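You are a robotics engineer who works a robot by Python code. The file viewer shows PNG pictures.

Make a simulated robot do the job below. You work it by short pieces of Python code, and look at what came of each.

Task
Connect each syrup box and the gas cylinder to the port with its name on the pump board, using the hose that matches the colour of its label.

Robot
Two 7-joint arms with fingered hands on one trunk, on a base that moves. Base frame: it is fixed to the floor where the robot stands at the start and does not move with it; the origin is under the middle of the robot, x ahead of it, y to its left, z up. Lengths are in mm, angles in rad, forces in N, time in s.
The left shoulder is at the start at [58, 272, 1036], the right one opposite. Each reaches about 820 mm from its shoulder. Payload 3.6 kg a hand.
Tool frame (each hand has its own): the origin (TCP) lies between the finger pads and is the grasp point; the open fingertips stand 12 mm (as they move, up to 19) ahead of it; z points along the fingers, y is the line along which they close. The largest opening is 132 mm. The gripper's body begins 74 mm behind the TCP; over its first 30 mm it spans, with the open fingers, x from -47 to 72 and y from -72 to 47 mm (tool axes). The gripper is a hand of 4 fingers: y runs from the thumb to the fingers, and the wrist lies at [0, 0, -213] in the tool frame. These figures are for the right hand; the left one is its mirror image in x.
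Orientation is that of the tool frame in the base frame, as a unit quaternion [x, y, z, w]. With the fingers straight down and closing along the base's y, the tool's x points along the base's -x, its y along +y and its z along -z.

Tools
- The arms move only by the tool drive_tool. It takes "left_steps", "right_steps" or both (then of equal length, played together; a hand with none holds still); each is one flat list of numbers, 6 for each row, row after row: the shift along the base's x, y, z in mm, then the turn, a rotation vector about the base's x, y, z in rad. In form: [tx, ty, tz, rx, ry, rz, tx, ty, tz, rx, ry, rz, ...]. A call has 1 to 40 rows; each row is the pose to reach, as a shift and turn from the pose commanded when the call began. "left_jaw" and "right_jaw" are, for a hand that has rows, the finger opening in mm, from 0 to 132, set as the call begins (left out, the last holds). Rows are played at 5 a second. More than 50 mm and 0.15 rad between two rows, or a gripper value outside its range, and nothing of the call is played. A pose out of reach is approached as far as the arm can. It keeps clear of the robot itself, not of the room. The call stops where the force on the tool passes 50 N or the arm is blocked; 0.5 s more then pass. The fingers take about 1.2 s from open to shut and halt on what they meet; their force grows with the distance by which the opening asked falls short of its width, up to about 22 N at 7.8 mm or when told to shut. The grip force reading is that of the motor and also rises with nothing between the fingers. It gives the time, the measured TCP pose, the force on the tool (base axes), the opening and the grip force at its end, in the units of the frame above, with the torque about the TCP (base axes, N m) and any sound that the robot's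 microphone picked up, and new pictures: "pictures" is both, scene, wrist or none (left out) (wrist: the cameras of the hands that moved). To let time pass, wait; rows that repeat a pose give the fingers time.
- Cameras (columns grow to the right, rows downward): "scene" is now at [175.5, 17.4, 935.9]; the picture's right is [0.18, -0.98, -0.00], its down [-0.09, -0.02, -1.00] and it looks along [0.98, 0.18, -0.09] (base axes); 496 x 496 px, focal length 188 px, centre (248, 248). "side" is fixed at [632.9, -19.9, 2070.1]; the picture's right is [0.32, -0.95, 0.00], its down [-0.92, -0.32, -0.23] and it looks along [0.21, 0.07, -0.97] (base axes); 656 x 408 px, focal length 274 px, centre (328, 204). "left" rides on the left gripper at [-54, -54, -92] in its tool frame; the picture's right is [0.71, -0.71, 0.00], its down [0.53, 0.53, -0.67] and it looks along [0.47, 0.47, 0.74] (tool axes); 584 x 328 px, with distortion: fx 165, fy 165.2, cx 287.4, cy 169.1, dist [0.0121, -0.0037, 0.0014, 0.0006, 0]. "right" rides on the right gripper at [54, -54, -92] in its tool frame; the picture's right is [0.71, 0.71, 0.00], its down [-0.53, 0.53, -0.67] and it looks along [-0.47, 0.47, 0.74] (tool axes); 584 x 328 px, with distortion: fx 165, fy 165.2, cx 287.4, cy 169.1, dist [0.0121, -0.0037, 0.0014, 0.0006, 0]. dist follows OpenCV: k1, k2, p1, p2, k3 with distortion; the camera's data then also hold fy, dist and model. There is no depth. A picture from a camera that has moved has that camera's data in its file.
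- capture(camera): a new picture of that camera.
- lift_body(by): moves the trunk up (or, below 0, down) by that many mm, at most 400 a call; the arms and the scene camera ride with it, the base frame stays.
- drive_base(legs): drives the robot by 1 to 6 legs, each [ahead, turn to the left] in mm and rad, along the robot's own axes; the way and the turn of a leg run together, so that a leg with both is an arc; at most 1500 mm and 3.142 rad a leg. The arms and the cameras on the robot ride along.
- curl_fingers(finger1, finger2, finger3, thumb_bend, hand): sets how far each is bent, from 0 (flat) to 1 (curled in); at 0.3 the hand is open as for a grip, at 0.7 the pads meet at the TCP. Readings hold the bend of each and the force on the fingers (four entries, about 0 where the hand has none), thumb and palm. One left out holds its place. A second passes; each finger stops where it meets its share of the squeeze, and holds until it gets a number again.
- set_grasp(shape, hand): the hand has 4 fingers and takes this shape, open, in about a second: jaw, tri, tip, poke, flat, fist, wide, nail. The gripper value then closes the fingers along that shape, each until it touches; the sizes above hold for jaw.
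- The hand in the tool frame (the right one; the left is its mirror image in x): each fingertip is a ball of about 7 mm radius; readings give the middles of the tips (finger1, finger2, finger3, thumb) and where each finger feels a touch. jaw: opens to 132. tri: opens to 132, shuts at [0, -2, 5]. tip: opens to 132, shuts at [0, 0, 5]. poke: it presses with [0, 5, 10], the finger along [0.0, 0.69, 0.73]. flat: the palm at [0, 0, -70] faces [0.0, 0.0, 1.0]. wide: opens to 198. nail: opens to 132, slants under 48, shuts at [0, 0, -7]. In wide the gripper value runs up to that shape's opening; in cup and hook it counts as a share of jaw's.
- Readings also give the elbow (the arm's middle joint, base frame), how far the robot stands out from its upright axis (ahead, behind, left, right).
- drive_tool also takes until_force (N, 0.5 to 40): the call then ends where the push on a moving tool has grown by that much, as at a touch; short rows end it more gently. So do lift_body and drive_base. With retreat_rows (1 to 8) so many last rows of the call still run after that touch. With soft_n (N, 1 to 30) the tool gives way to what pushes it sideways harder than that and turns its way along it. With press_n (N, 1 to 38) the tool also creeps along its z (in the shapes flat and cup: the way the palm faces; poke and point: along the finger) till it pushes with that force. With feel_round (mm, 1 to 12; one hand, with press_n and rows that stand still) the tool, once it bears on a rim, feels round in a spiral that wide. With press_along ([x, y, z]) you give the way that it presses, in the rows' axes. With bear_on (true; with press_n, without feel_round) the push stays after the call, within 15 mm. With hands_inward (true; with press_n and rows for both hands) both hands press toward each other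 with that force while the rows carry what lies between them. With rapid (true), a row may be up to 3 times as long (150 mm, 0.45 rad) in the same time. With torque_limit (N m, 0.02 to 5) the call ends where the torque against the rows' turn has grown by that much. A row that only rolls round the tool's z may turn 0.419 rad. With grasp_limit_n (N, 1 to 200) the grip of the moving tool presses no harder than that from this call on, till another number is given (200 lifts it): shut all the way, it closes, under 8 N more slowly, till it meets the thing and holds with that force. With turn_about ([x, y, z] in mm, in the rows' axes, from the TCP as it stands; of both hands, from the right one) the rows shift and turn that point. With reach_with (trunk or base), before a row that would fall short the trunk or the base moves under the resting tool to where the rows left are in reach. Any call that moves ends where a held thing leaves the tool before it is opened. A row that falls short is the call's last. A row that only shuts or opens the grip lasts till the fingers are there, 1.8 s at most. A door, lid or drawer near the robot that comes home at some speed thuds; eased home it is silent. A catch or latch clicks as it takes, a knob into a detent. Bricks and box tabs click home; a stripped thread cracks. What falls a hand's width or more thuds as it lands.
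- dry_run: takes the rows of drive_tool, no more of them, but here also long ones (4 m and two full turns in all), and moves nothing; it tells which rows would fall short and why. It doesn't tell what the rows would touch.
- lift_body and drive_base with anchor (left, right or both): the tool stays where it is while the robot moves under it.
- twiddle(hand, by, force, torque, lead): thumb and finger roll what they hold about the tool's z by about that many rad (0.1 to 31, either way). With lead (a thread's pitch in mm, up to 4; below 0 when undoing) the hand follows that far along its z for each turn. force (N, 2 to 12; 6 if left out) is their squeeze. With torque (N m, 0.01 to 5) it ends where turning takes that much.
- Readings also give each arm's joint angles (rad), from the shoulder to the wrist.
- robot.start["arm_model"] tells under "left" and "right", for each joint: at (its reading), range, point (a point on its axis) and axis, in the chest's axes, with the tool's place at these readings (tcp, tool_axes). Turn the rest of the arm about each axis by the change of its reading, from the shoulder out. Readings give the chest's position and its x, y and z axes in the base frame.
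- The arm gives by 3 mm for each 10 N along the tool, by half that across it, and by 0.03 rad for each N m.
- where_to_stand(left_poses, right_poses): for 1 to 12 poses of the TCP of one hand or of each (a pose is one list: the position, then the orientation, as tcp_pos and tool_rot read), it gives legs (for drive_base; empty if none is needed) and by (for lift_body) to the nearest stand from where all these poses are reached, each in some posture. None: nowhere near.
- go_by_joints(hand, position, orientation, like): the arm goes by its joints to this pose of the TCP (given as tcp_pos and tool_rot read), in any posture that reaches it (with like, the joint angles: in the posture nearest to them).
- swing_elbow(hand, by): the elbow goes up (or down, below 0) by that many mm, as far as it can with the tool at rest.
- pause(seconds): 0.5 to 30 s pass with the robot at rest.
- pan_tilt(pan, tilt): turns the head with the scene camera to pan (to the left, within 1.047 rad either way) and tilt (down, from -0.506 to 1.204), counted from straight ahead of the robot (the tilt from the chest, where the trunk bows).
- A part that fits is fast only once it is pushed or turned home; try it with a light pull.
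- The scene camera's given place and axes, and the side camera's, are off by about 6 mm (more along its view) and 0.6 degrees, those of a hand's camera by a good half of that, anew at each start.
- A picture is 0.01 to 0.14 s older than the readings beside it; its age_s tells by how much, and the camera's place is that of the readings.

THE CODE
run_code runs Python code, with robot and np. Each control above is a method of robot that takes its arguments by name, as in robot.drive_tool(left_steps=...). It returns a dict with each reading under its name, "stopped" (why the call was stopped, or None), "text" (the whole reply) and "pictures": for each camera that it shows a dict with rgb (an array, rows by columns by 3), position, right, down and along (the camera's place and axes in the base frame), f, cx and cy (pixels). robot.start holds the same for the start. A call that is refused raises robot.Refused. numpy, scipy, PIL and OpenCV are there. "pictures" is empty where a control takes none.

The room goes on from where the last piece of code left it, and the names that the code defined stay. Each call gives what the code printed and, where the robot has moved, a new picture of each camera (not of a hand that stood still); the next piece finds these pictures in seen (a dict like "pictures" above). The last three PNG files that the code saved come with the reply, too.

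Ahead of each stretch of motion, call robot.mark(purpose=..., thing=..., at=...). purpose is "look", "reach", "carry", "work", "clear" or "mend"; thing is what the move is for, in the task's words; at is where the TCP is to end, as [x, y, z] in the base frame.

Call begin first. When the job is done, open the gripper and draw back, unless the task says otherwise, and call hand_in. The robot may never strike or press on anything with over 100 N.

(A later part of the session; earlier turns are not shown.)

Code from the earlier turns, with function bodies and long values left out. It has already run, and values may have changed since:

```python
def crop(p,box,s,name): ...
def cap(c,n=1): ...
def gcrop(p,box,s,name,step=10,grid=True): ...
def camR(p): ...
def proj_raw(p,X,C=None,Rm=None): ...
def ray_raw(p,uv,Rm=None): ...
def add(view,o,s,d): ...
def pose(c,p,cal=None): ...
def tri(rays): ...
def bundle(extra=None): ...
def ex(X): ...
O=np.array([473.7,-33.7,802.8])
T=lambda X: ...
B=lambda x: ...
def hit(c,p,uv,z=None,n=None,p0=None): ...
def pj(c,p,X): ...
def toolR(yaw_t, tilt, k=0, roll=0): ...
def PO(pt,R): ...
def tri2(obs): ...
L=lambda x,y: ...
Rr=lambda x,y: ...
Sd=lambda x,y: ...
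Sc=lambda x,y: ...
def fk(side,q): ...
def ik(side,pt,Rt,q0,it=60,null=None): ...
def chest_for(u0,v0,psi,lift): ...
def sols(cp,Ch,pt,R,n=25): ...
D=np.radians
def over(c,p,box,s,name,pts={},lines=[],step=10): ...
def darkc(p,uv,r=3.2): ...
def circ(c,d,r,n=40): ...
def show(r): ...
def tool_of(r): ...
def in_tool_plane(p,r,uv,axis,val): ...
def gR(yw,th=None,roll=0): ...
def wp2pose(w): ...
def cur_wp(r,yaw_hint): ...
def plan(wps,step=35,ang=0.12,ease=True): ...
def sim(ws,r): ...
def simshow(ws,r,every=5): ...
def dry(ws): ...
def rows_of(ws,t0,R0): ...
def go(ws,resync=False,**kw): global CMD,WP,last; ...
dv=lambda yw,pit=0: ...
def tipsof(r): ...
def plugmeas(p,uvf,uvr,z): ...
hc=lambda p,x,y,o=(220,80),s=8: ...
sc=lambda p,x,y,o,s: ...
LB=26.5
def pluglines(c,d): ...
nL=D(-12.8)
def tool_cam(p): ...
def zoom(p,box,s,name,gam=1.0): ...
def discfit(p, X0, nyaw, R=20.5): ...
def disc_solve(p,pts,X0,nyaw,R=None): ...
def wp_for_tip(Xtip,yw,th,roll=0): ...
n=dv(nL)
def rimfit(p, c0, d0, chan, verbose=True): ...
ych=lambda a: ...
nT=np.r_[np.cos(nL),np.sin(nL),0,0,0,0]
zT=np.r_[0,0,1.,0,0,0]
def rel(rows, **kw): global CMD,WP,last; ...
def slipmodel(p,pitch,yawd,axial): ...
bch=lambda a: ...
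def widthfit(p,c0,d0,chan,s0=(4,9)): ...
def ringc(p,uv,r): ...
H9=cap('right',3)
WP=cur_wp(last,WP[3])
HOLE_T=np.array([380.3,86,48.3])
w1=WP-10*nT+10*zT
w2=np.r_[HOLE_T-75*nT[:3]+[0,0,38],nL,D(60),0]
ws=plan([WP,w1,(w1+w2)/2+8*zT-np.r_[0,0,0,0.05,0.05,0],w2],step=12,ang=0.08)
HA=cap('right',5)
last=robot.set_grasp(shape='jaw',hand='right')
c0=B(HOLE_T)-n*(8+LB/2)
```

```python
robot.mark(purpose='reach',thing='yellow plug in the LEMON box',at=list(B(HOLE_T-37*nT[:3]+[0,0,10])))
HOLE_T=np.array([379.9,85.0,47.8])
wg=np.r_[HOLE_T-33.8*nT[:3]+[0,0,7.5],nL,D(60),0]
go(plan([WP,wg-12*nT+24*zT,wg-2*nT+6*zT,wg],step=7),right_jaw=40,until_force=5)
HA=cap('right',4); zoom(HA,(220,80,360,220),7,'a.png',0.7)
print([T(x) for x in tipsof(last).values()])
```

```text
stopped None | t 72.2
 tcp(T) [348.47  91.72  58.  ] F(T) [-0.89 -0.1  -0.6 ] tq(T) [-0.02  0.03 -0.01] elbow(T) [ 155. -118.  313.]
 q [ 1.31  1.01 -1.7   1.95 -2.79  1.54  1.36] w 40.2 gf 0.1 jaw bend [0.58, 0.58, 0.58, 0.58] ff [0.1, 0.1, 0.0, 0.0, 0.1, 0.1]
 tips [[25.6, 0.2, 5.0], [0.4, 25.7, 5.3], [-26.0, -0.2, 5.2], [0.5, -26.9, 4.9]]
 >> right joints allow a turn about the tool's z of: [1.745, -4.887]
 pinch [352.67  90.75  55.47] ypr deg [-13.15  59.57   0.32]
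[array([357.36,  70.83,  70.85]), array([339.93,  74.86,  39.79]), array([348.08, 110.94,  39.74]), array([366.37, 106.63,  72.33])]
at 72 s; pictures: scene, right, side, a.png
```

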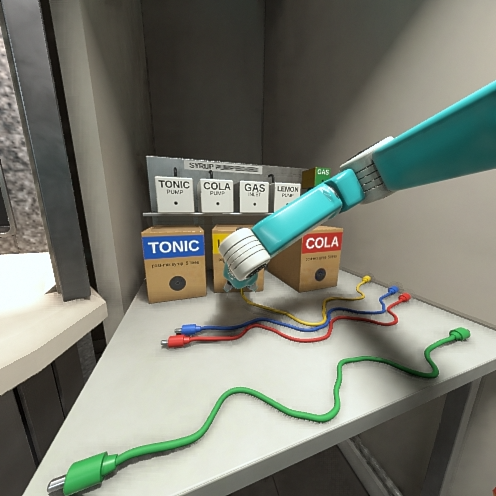

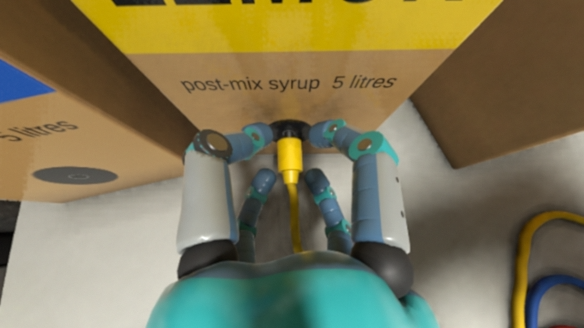

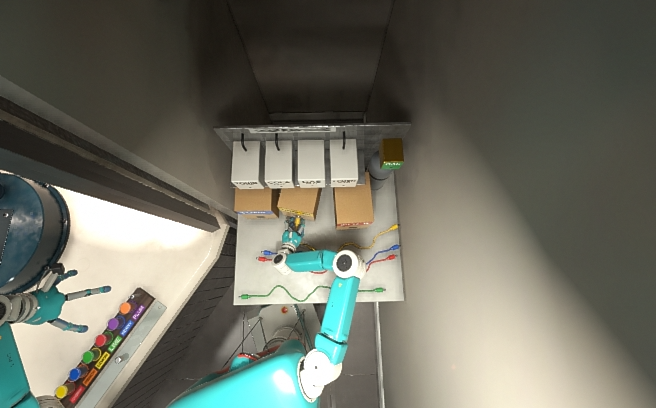

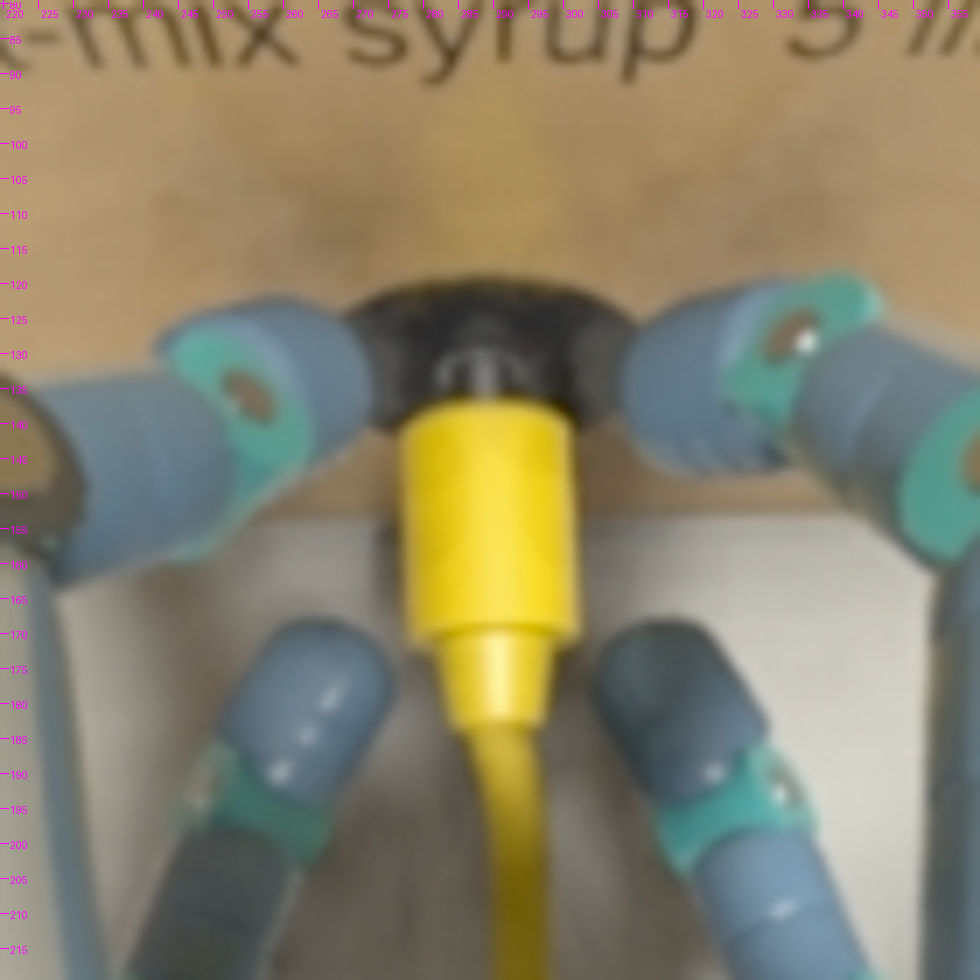

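```python
rel([list(-5.5*nT[:3])],right_jaw=30)
rel([[0,0,0]]*2,right_jaw=0)
HA=cap('right',4); zoom(HA,(220,80,360,220),7,'a.png',0.7)
print([T(x) for x in tipsof(last).values()])
```

```text
stopped None | t 73.0
 tcp(T) [342.27  93.39  59.4 ] F(T) [-0.1  -0.28  0.3 ] tq(T) [-0.01  0.01 -0.02] elbow(T) [ 154. -118.  314.]
 q [ 1.31  1.01 -1.7   1.97 -2.79  1.56  1.37] w 30.2 gf 0.0 jaw bend [0.67, 0.67, 0.66, 0.61] ff [0.0, 0.9, 1.3, 0.0, 0.0, 0.0]
 tips [[15.4, -0.4, 1.5], [-0.1, 15.7, 1.4], [-14.9, -1.1, 2.0], [-0.4, -18.6, 3.0]]
 >> right_touch: [-, [-4.3, 13.0, 8.8], [-12.9, 4.2, 8.6], -]
 >> right joints allow a turn about the tool's z of: [1.745, -4.887]
 pinch [346.47  92.42  56.87] ypr [-13.15  59.57   0.32]
stopped None | t 75.5
 tcp(T) [342.95  92.92  59.6 ] F(T) [-2.66  0.03 -0.3 ] tq(T) [0.02 0.07 0.02] elbow(T) [ 154. -118.  314.]
 q [ 1.31  1.01 -1.7   1.97 -2.79  1.56  1.37] w 0.9 gf 5.0 jaw bend [0.69, 0.65, 0.65, 0.7] ff [0.0, 4.5, 3.7, 0.0, 0.0, 0.0]
 tips [[7.1, -0.4, 7.2], [-0.7, 14.4, 5.4], [-15.1, -0.3, 5.1], [0.0, -5.2, 5.9]]
 >> right_mean force: [-0.56, -0.18, 0.23]
 >> right_touch: [-, [-1.9, 13.6, 9.6], [-13.8, 0.5, 10.7], -]
 >> right joints allow a turn about the tool's z of: [1.745, -4.887]
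 pinch [347.14  91.96  57.05] ypr [-13.02  59.31   0.24]
[array([350.55,  86.3 ,  60.47]), array([339.99,  83.71,  47.62]), array([344.48, 103.79,  48.04]), array([350.55,  94.94,  59.77])]
at 76 s; pictures: scene, right, side, a.png
```

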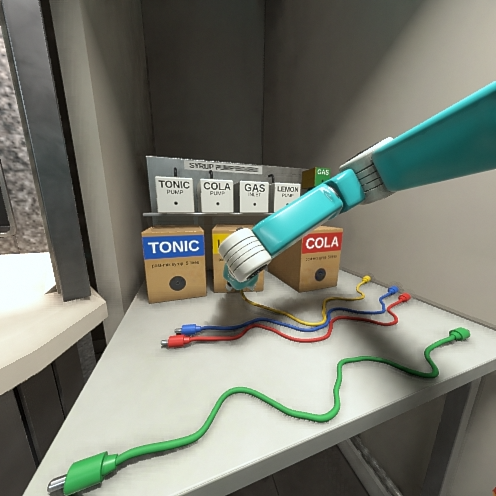

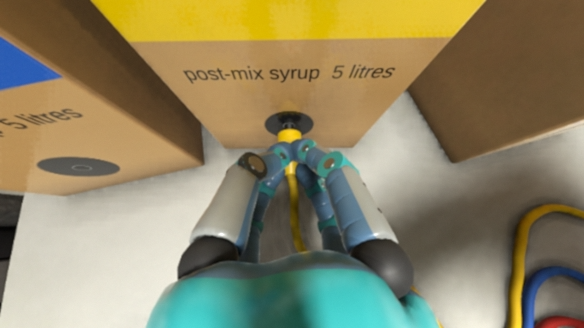

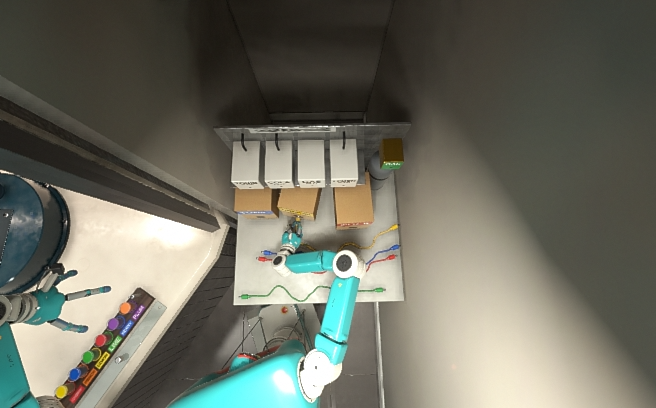

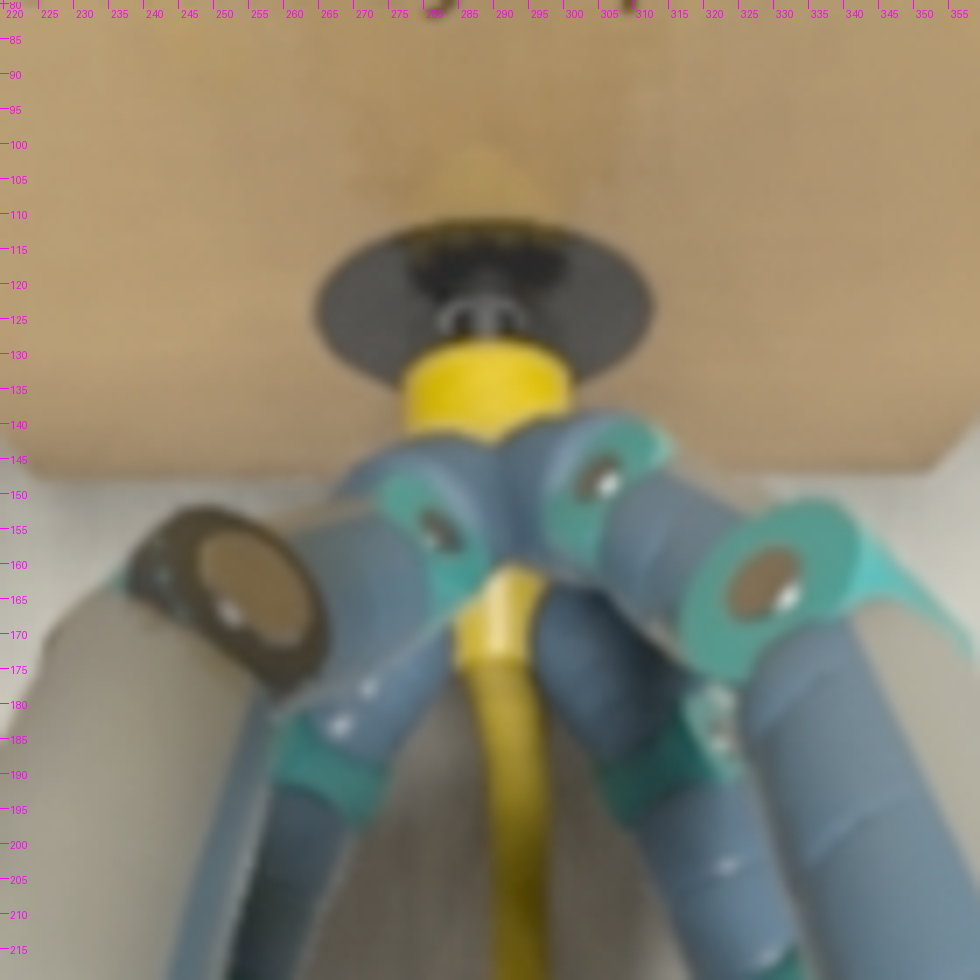

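```python
robot.mark(purpose='work',thing='push the yellow plug home in the LEMON box',at=list(B(HOLE_T-30*nT[:3]+[0,0,10])))
rel([list(k*1.25*nT[:3]) for k in range(1,13)],until_force=16)
HA=cap('right',4); zoom(HA,(220,80,360,220),7,'a.png',0.7)
print([T(x) for x in tipsof(last).values()])
```

```text
stopped stopped in row 10 (right hand): the force on the tool changed by as much as was asked; the commanded pose now lies on the row's line, as far along as the tool got | t 78.0
 tcp(T) [343.55  93.97  58.7 ] F(T) [-5.65  2.32  2.5 ] tq(T) [0.02 0.07 0.02] elbow(T) [ 152. -120.  313.]
 q [ 1.31  1.02 -1.69  1.97 -2.78  1.55  1.35] w 1.7 gf 4.9 jaw bend [0.69, 0.66, 0.66, 0.7] ff [0.1, 5.8, 5.9, 0.1, 0.0, 0.0]
 tips [[7.1, -0.4, 7.2], [-0.7, 14.4, 5.4], [-15.1, -0.3, 5.1], [0.0, -5.2, 5.9]]
 >> right_touch: [-, [-1.6, 13.3, 10.1], [-13.6, 1.2, 10.7], -]
 >> right joints allow a turn about the tool's z of: [1.745, -4.887]
 >> stopped in row 10 (right hand): the force on the tool changed by as much as was asked; the commanded pose now lies on the row's line, as far along as the tool got
 pinch [347.72  93.03  56.11] ypr [-12.86  58.81   0.09]
[array([351.18,  87.37,  59.5 ]), array([340.51,  84.75,  46.75]), array([344.95, 104.84,  47.12]), array([351.15,  96.01,  58.8 ])]
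at 78 s; pictures: scene, side, a.png
```

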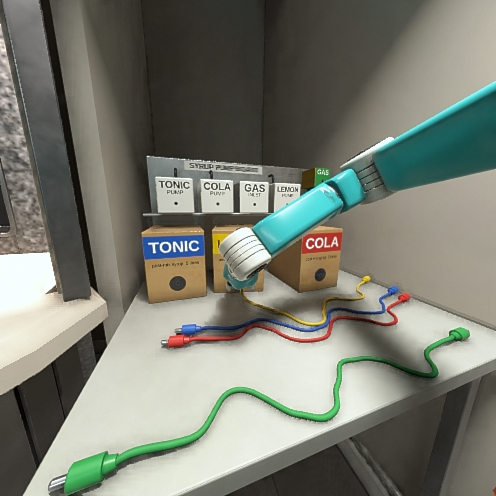

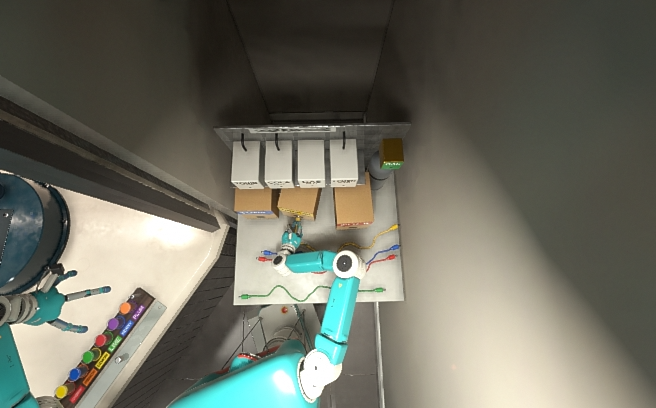

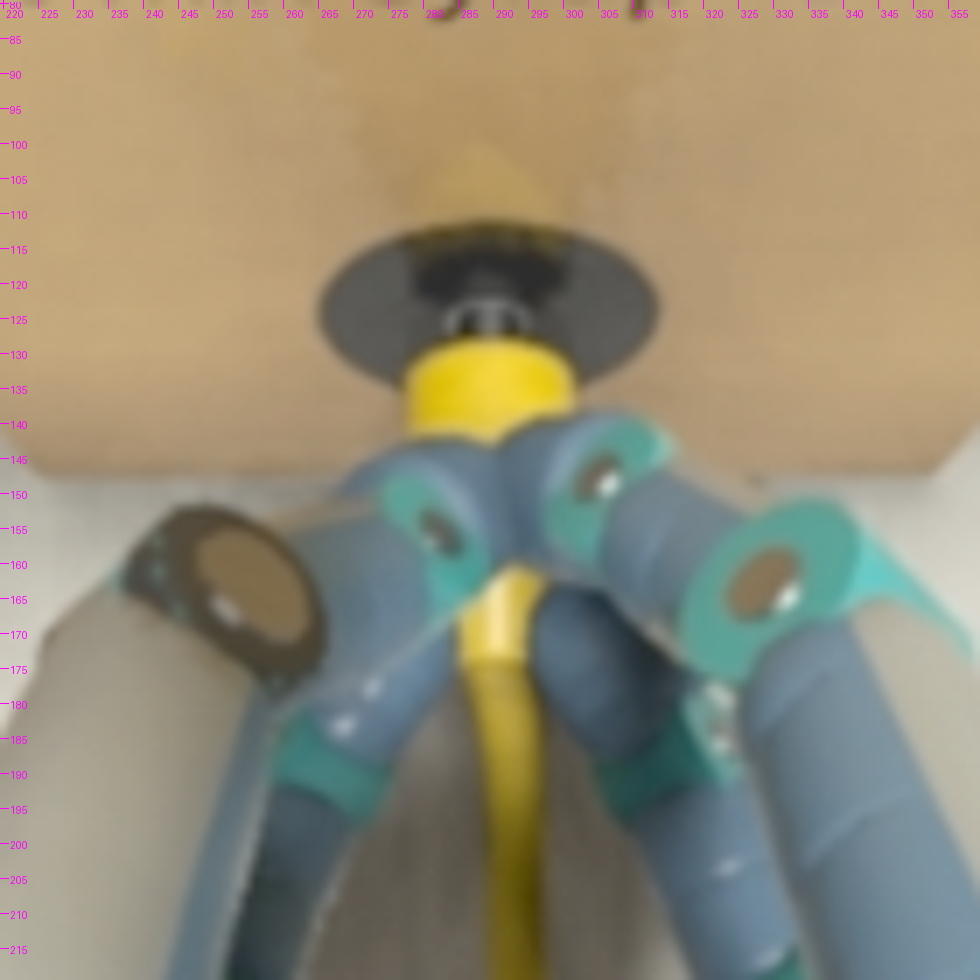

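```python
rel([[0,0,0.7*k] for k in range(1,9)],press_n=10,press_along=[float(a) for a in n])
HA=cap('right',4); zoom(HA,(240,90,340,200),9,'a.png',0.7)
print([T(x) for x in tipsof(last).values()])
```

```text
stopped None | t 79.7
 tcp(T) [344.38  94.2   62.6 ] F(T) [-9.37  1.78 -1.6 ] tq(T) [-0.01  0.14 -0.01] elbow(T) [ 154. -118.  314.]
 q [ 1.31  1.02 -1.69  1.97 -2.78  1.54  1.35] w 1.8 gf 4.7 jaw bend [0.69, 0.66, 0.65, 0.7] ff [0.1, 6.8, 7.8, 0.1, 0.0, 0.1]
 tips [[7.1, -0.4, 7.2], [-0.7, 14.4, 5.4], [-15.1, -0.3, 5.1], [0.0, -5.2, 5.9]]
 >> right_touch: [-, [-1.1, 12.7, 10.5], [-12.7, 1.6, 12.1], -]
 >> right joints allow a turn about the tool's z of: [1.745, -4.887]
 pinch [348.57  93.28  60.03] ypr [-12.69  59.04   0.46]
[array([352.03,  87.62,  63.41]), array([341.44,  85.03,  50.59]), array([345.81, 105.14,  51.09]), array([351.97,  96.26,  62.75])]
at 80 s; pictures: scene, right, side, a.png
```

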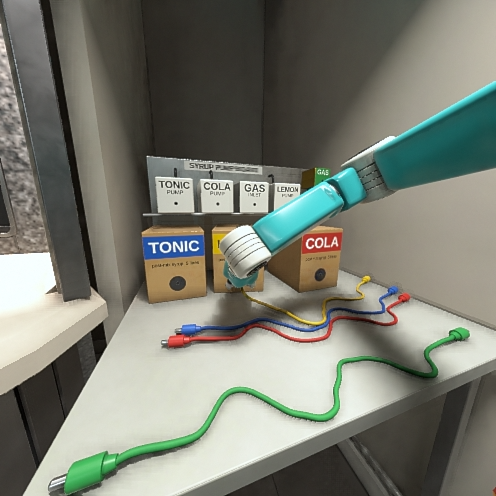

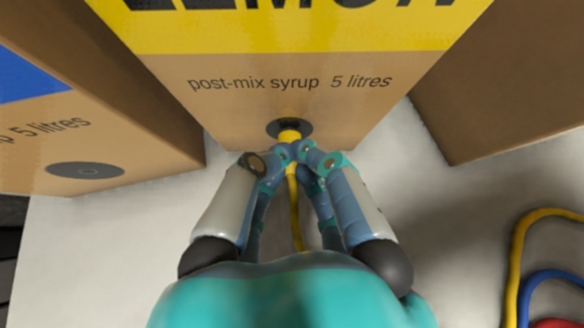

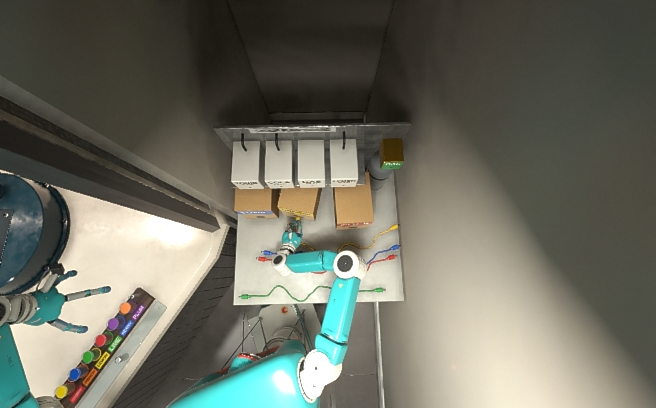

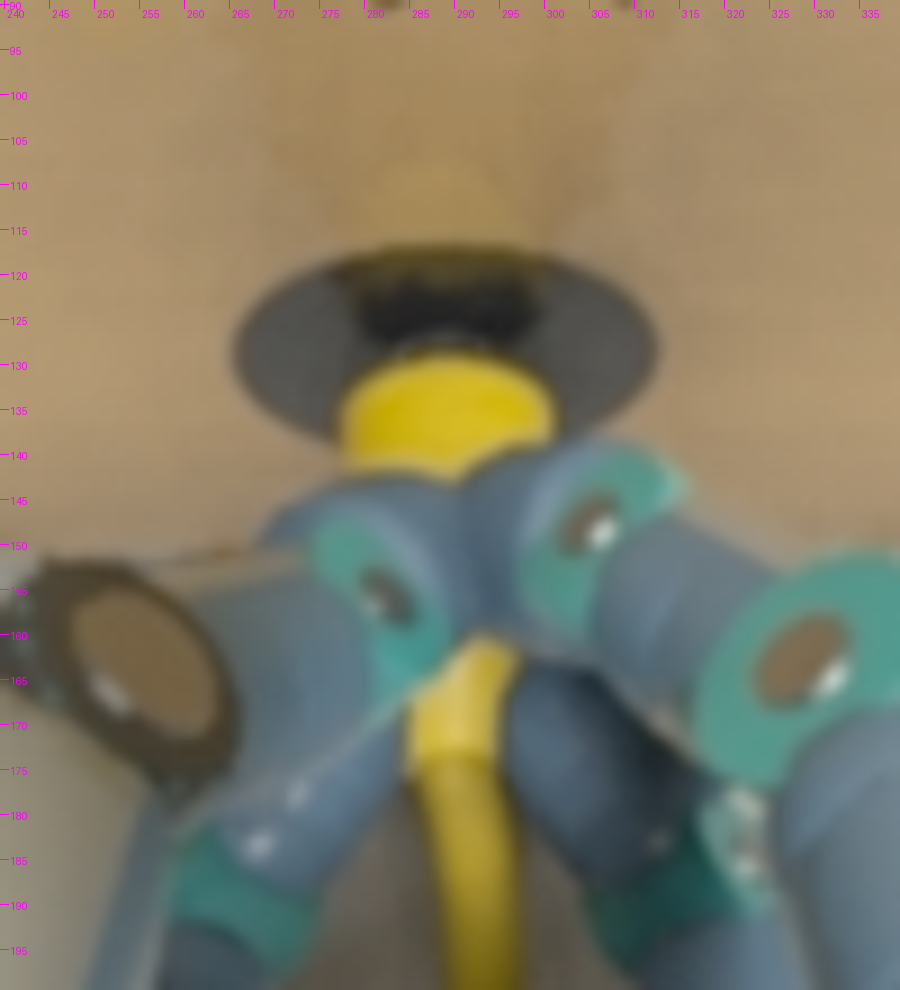

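```python
rel([[0,0,0.2*k] for k in range(1,8)],press_n=15,press_along=[float(a) for a in n])
HA=cap('right',4); zoom(HA,(240,90,340,200),9,'a.png',0.7)
print([T(x) for x in tipsof(last).values()])
```

```text
stopped None | t 81.6
 tcp(T) [348.48  92.89  64.3 ] F(T) [-11.5    3.21  -1.6 ] tq(T) [0.06 0.19 0.01] elbow(T) [ 153. -121.  315.]
 q [ 1.31  1.03 -1.68  1.96 -2.77  1.53  1.34] w 1.7 gf 4.7 jaw bend [0.69, 0.66, 0.65, 0.7] ff [0.0, 7.3, 8.7, 0.1, 0.1, 0.0]
 tips [[7.1, -0.4, 7.2], [0.2, 14.8, 4.8], [-15.1, -0.3, 5.1], [0.0, -5.2, 5.9]]
 >> right_touch: [-, [-1.2, 12.7, 10.2], [-14.5, 1.6, 11.2], -]
 >> right joints allow a turn about the tool's z of: [1.745, -4.887]
 >> heard: snap
 pinch [352.66  91.96  61.72] ypr [-12.71  58.91   0.42]
[array([356.12,  86.3 ,  65.09]), array([344.98,  82.89,  52.9 ]), array([349.89, 103.82,  52.78]), array([356.07,  94.94,  64.43])]
at 82 s; pictures: scene, right, side, a.png
```

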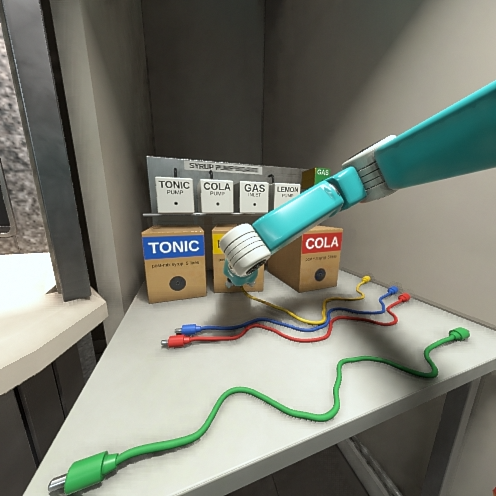

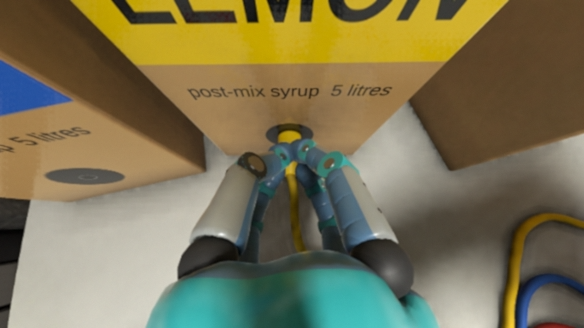

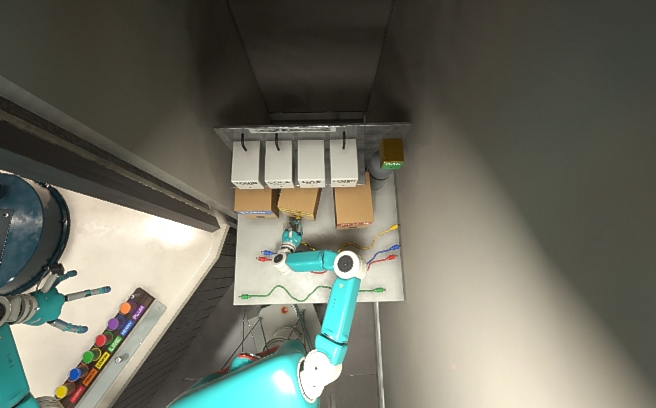

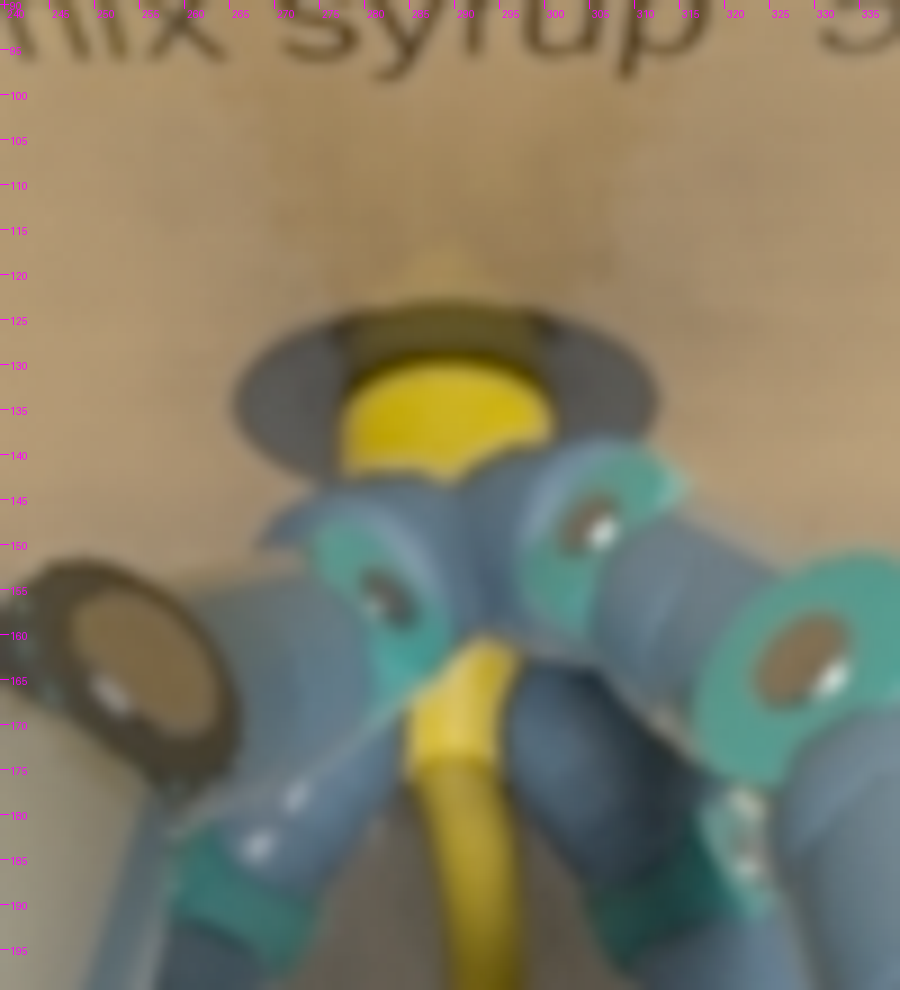

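```python
HSEAT=HA; rSEAT=last
rel([list(-2*nT[:3]-[0,0,0.5]),list(-4*nT[:3]-[0,0,1]),list(-6.5*nT[:3]-[0,0,1]),list(-6.5*nT[:3]-[0,0,1]),list(-6.5*nT[:3]-[0,0,1])])
HA=cap('right',4); zoom(HA,(240,90,340,200),9,'a.png',0.7)
```

```text
stopped None | t 83.1
 tcp(T) [348.36  91.97  64.5 ] F(T) [-2.06 -0.09 -1.3 ] tq(T) [0.02 0.   0.  ] elbow(T) [ 153. -121.  316.]
 q [ 1.31  1.02 -1.68  1.96 -2.79  1.54  1.35] w 2.1 gf 8.4 jaw bend [0.69, 0.66, 0.65, 0.7] ff [0.0, 6.0, 7.0, 0.1, 0.0, 0.1]
 tips [[7.1, -0.4, 7.2], [-0.8, 14.1, 5.7], [-15.1, -0.3, 5.1], [-0.1, -3.9, 6.0]]
 >> right_mean force: [-2.18, 0.24, -1.79]
 >> right_touch: [-, [-3.4, 11.7, 11.1], [-13.6, 1.7, 11.0], -]
 >> right joints allow a turn about the tool's z of: [1.745, -4.887]
 pinch [352.56  91.01  61.96] ypr [-13.16  59.51   0.5 ]
at 83 s; pictures: scene, side, a.png
```

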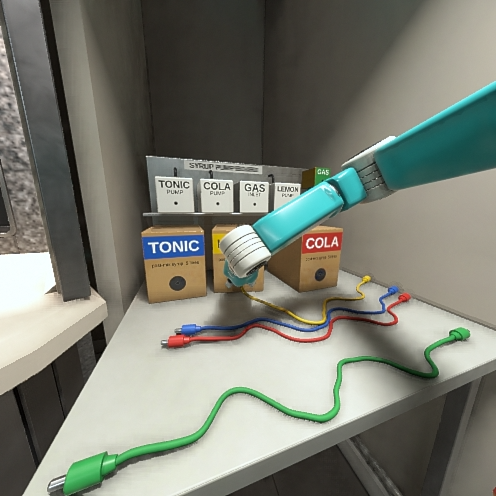

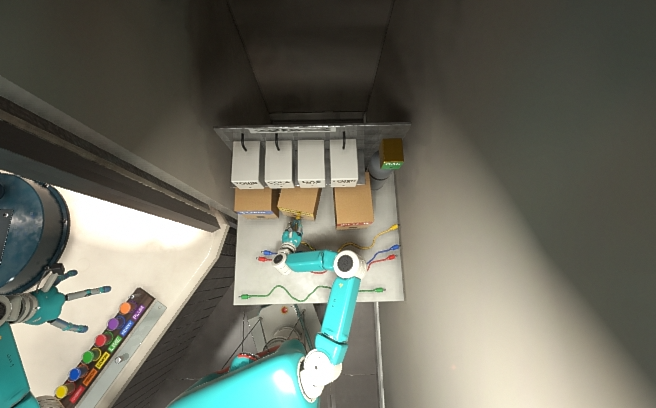

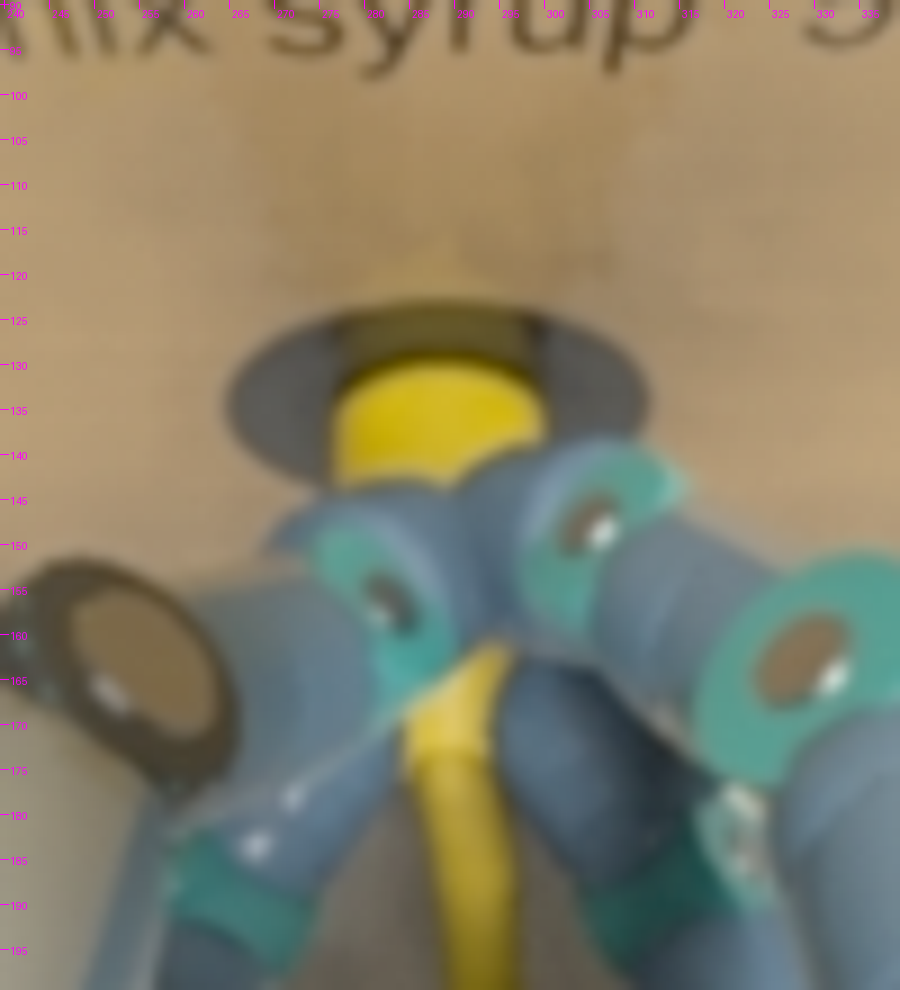

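```python
rel([list(-k*2*nT[:3]-[0,0,0.3*k]) for k in(1,2,3,4,4)],until_force=7)
HA=cap('right',4); zoom(HA,(240,90,340,200),9,'a.png',0.7)
```

```text
stopped stopped in row 5 (right hand): the held thing left the tool; the commanded pose is now the measured one | t 84.4
 tcp(T) [343.03  92.57  64.2 ] F(T) [ 0.88  0.63 -0.7 ] tq(T) [-0.05  0.01  0.  ] elbow(T) [ 156. -121.  312.]
 q [ 1.3   1.02 -1.68  1.97 -2.79  1.56  1.36] w 2.1 gf 19.7 jaw bend [0.69, 0.72, 0.71, 0.7] ff [0.1, 0.0, 0.0, 0.1, 0.0, 0.0]
 tips [[6.2, 0.0, 6.3], [0.3, 6.2, 1.1], [-7.7, 0.2, 1.5], [-0.1, -1.7, 4.3]]
 >> right joints allow a turn about the tool's z of: [1.745, -4.887]
 >> stopped in row 5 (right hand): the held thing left the tool; the commanded pose is now the measured one
 pinch [347.24  91.61  61.68] ypr [-13.17  59.69   0.57]
at 84 s; pictures: scene, right, side, a.png
```

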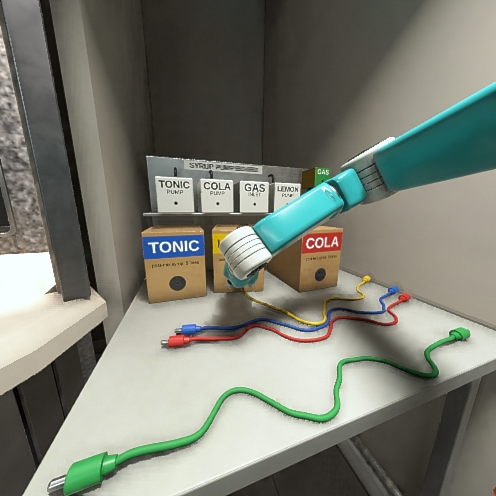

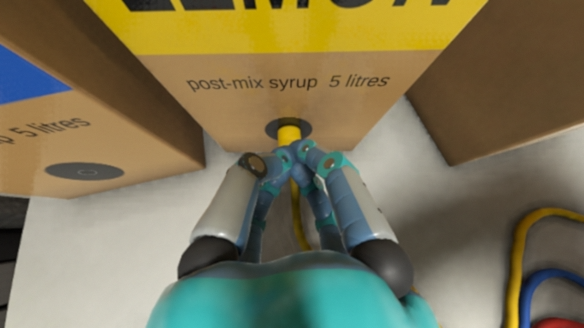

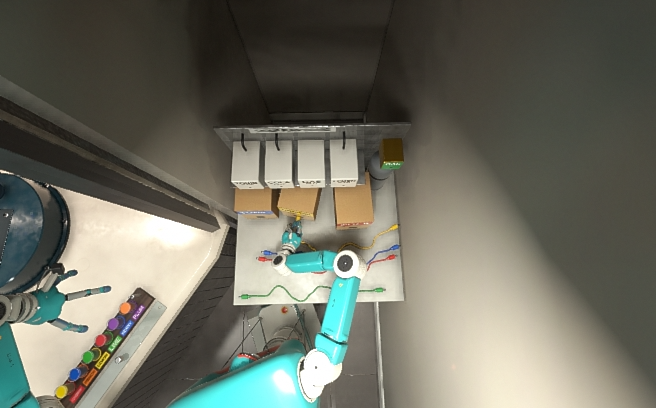

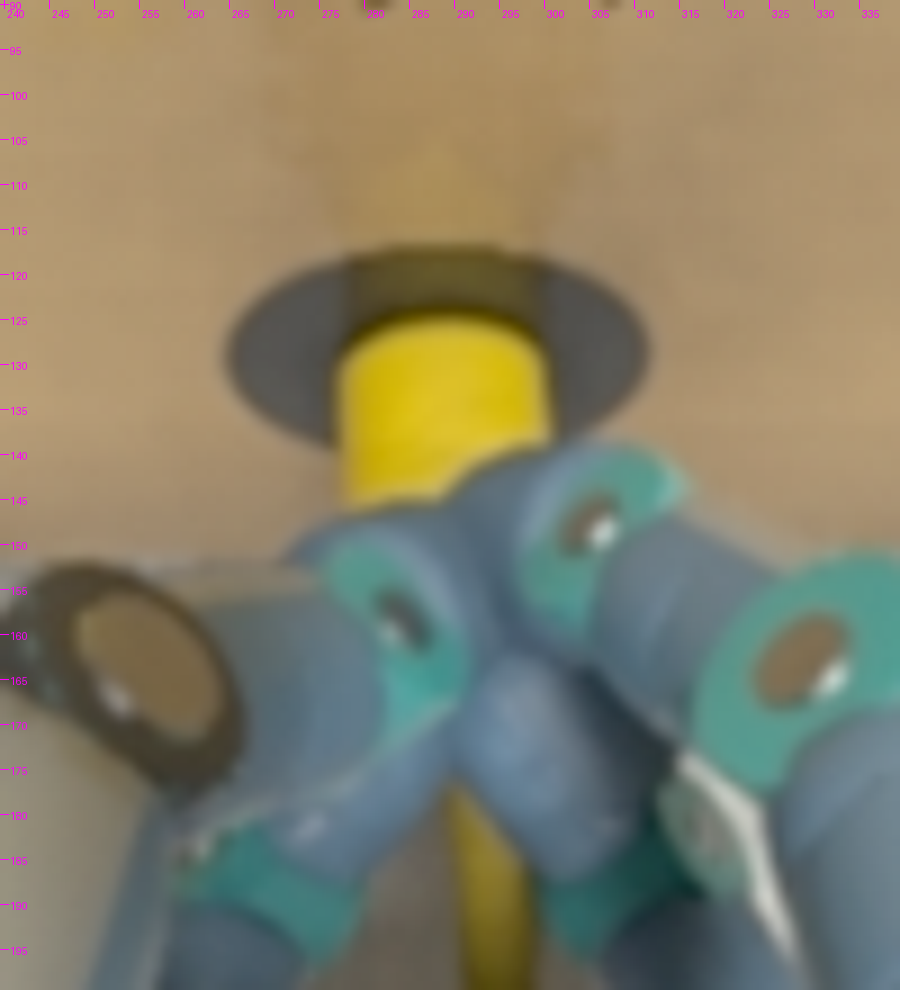

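```python
SD=cap('side',5); SC=cap('scene',5)
gcrop(SD,(225,195,410,310),8,'a.png',10)
gcrop(SC,(300,255,430,335),11,'b.png',10)
gcrop(SC,(140,300,260,365),11,'c.png',10)
```

```text
at 84 s; pictures: a.png, b.png, c.png
```

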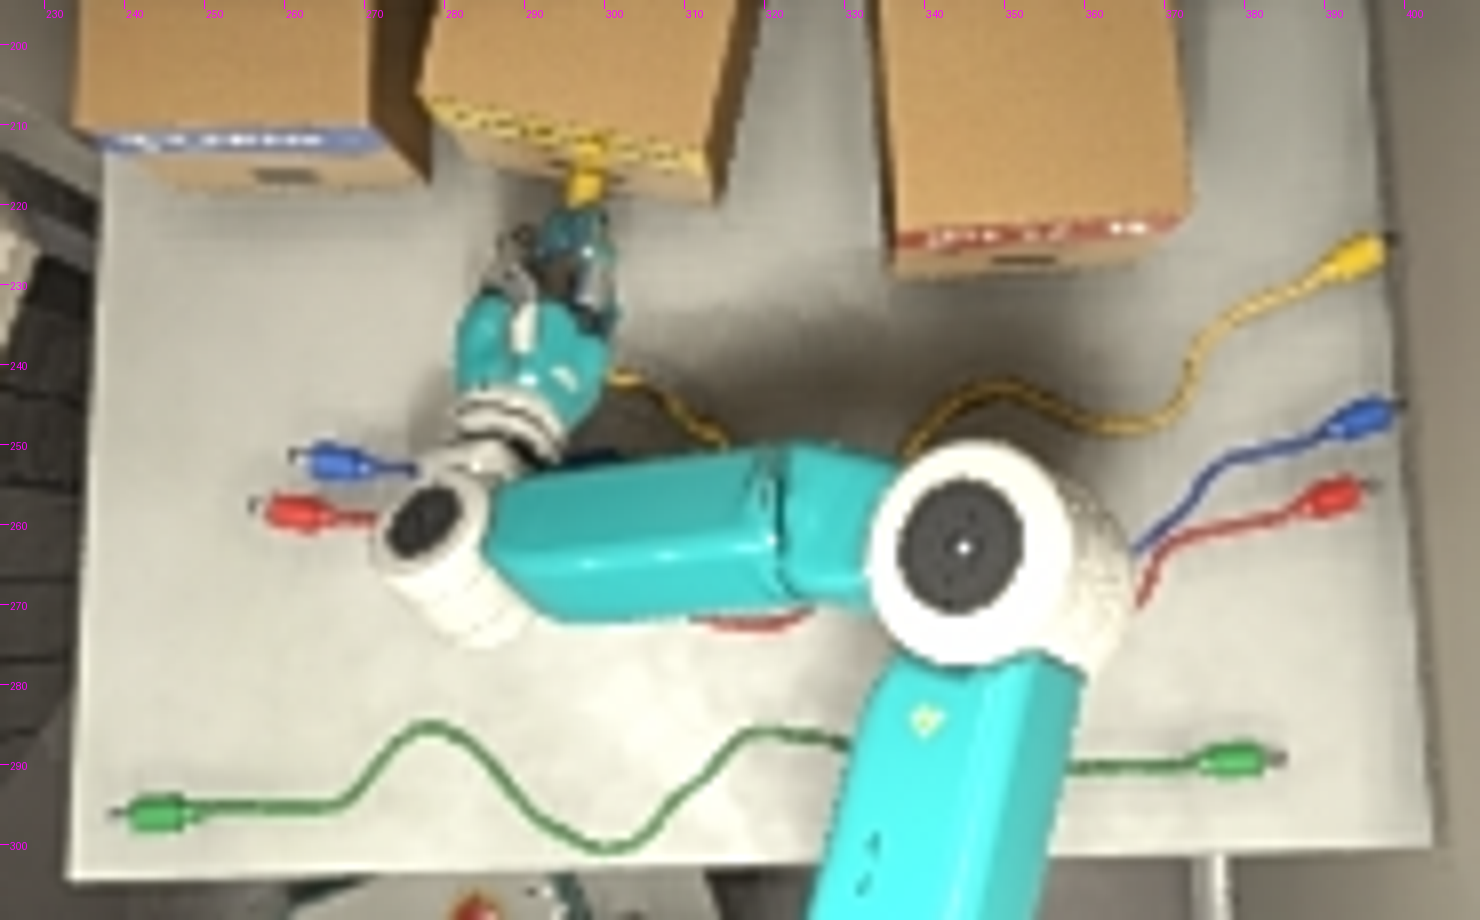

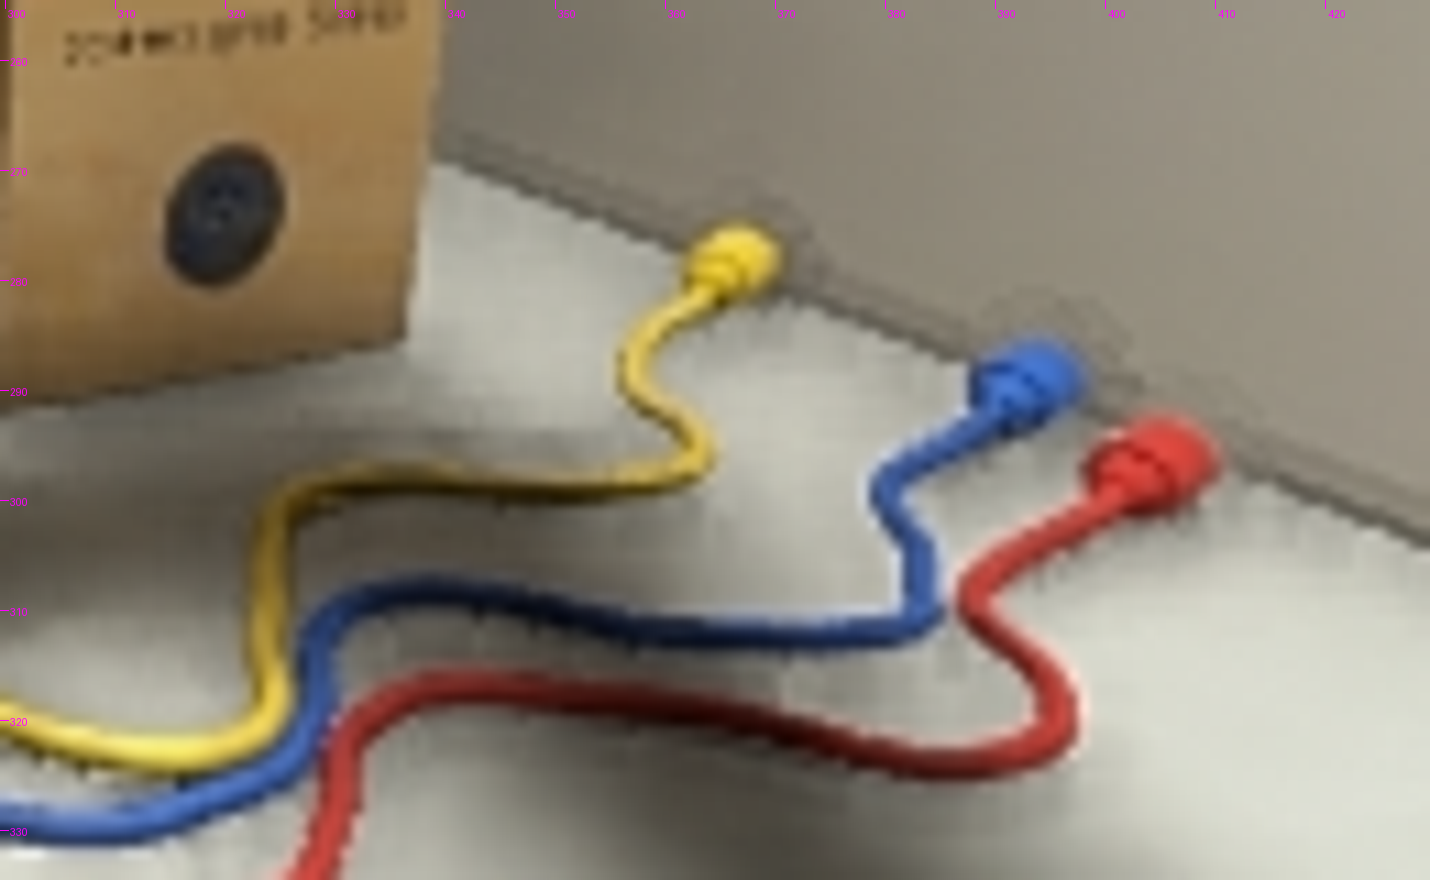

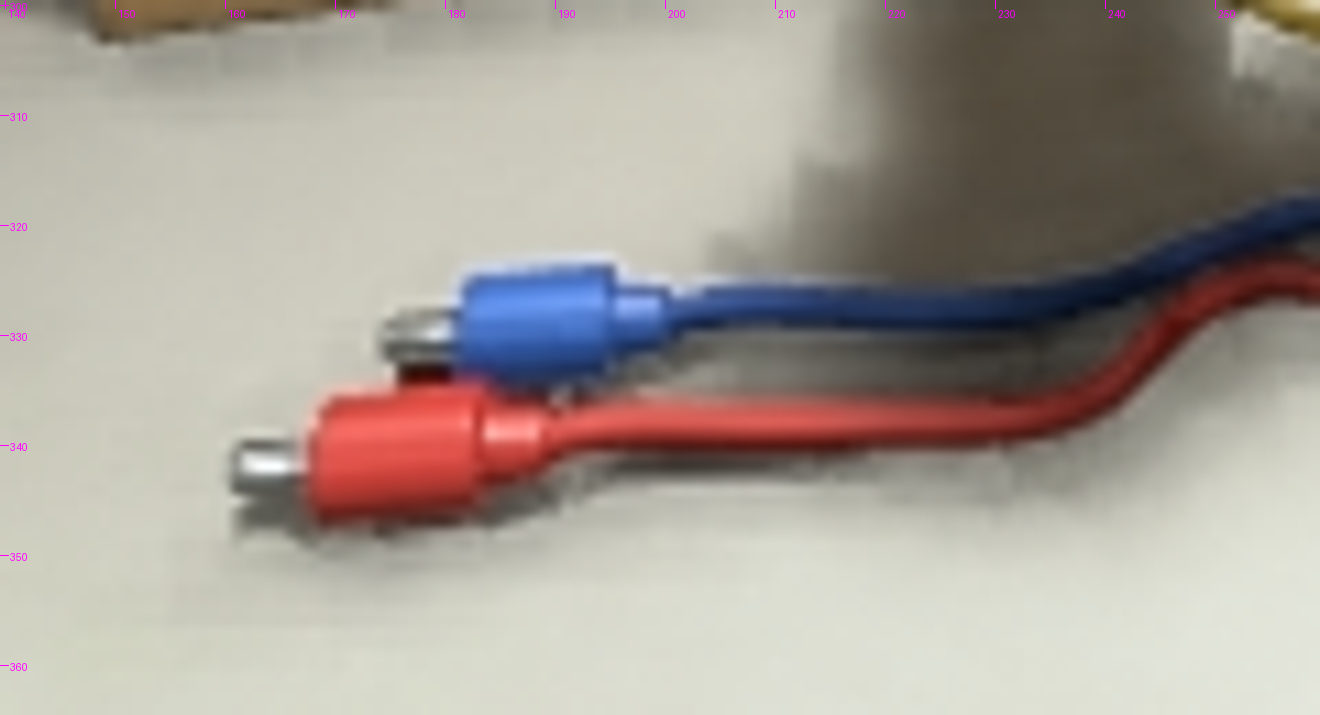

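```python
sd=lambda p,x,y,o,s:('side',p,(o[0]+x/s,o[1]+y/s))
def flat(c,p,uv,z=8.5): return T(hit(c,p,uv,z=O[2]+z))
o1=(225,195)
for nm,a,b,cc,sc_ in(('uL',(290,455),(385,467),(337,462),sc(SC,537,322,(140,300),11)),('rL',(250,505),(345,516),(296,511),sc(SC,397,450,(140,300),11)),
    ('yR',(1397,237),(1310,276),(1356,256),sc(SC,738,261,(300,255),11)),('uR',(1406,403),(1322,434),(1366,417),sc(SC,1036,378,(300,255),11)),('rR',(1381,484),(1292,509),(1334,497),sc(SC,1162,459,(300,255),11))):
    A=flat(*sd(SD,*a,o1,8));Bq=flat(*sd(SD,*b,o1,8)); X,e=tri2([sd(SD,*cc,o1,8),sc_])
    print(nm,'centre',T(X),e,'tip',A,'yaw',np.degrees(np.arctan2(*(A-Bq)[1::-1])))
print('scene yaw uL',np.degrees(np.arctan2(*(flat(*sc(SC,385,337,(140,300),11))-flat(*sc(SC,668,312,(140,300),11)))[1::-1])))
TH=D(52); RB=9.6
def grasp_wp(c,yw,th=None,a=-4.,b=-1.):
    th=TH if th is None else th
    aa=a+14.7*np.cos(th); return np.array([c[0]+aa*np.cos(yw),c[1]+aa*np.sin(yw),8+b+14.7*np.sin(th),yw,th,0])
wg=grasp_wp([215,232],D(83))
ws=plan([WP,WP-14*nT+14*zT,[290,150,120,D(30),D(54),0],wg+45*zT],step=25,ang=0.11); simshow(ws,last,4)
```

```text
uL centre [222.89 230.04   9.43] [0.7, 0.7] tip [227.37 256.28   8.5 ] yaw 81.62650083913914
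rL centre [196.1  252.69   8.51] [0.8, 0.8] tip [199.97 278.01   8.5 ] yaw 82.23625616985863
yR centre [ 326.87 -358.87    9.83] [0.4, 0.4] tip [ 337.94 -383.69    8.5 ] yaw -67.54738573556106
uR centre [ 234.57 -357.03   10.45] [0.1, 0.1] tip [ 242.14 -381.03    8.5 ] yaw -71.62222132731095
rR centre [ 189.84 -335.45   11.14] [0.5, 0.5] tip [ 196.93 -363.06    8.5 ] yaw -76.11309653913573
scene yaw uL 80.74903763711556
0 [341.  93.  68.] [ 1.31  1.02 -1.68  2.01 -2.79  1.59  1.36] err0.000 elbow [ 156. -121.  315.] wrist [157. 135. 179.]
4 [307. 122. 110.] [ 1.39  1.19 -1.69  2.24 -2.81  1.39  1.18] err0.000 elbow [ 141. -158.  355.] wrist [126. 103. 229.]
8 [290. 150. 120.] [ 1.44  1.35 -1.73  2.28 -2.84  0.93  0.92] err0.000 elbow [ 117. -195.  380.] wrist [137.  62. 248.]
12 [259. 186. 109.] [ 1.48  1.38 -1.81  2.21 -2.85  0.49  0.67] err0.000 elbow [ 112. -200.  387.] wrist [157.  46. 241.]
16 [224. 228.  74.] [ 1.52  1.25 -1.94  2.04 -2.86  0.09  0.46] err0.000 elbow [ 134. -166.  381.] wrist [188.  60. 208.]
18 [216. 237.  64.] [ 1.52  1.2  -1.96  1.99 -2.86  0.01  0.41] err0.000 elbow [ 140. -154.  377.] wrist [195.  67. 198.]
at 84 s; pictures: none, as the robot has not moved
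```

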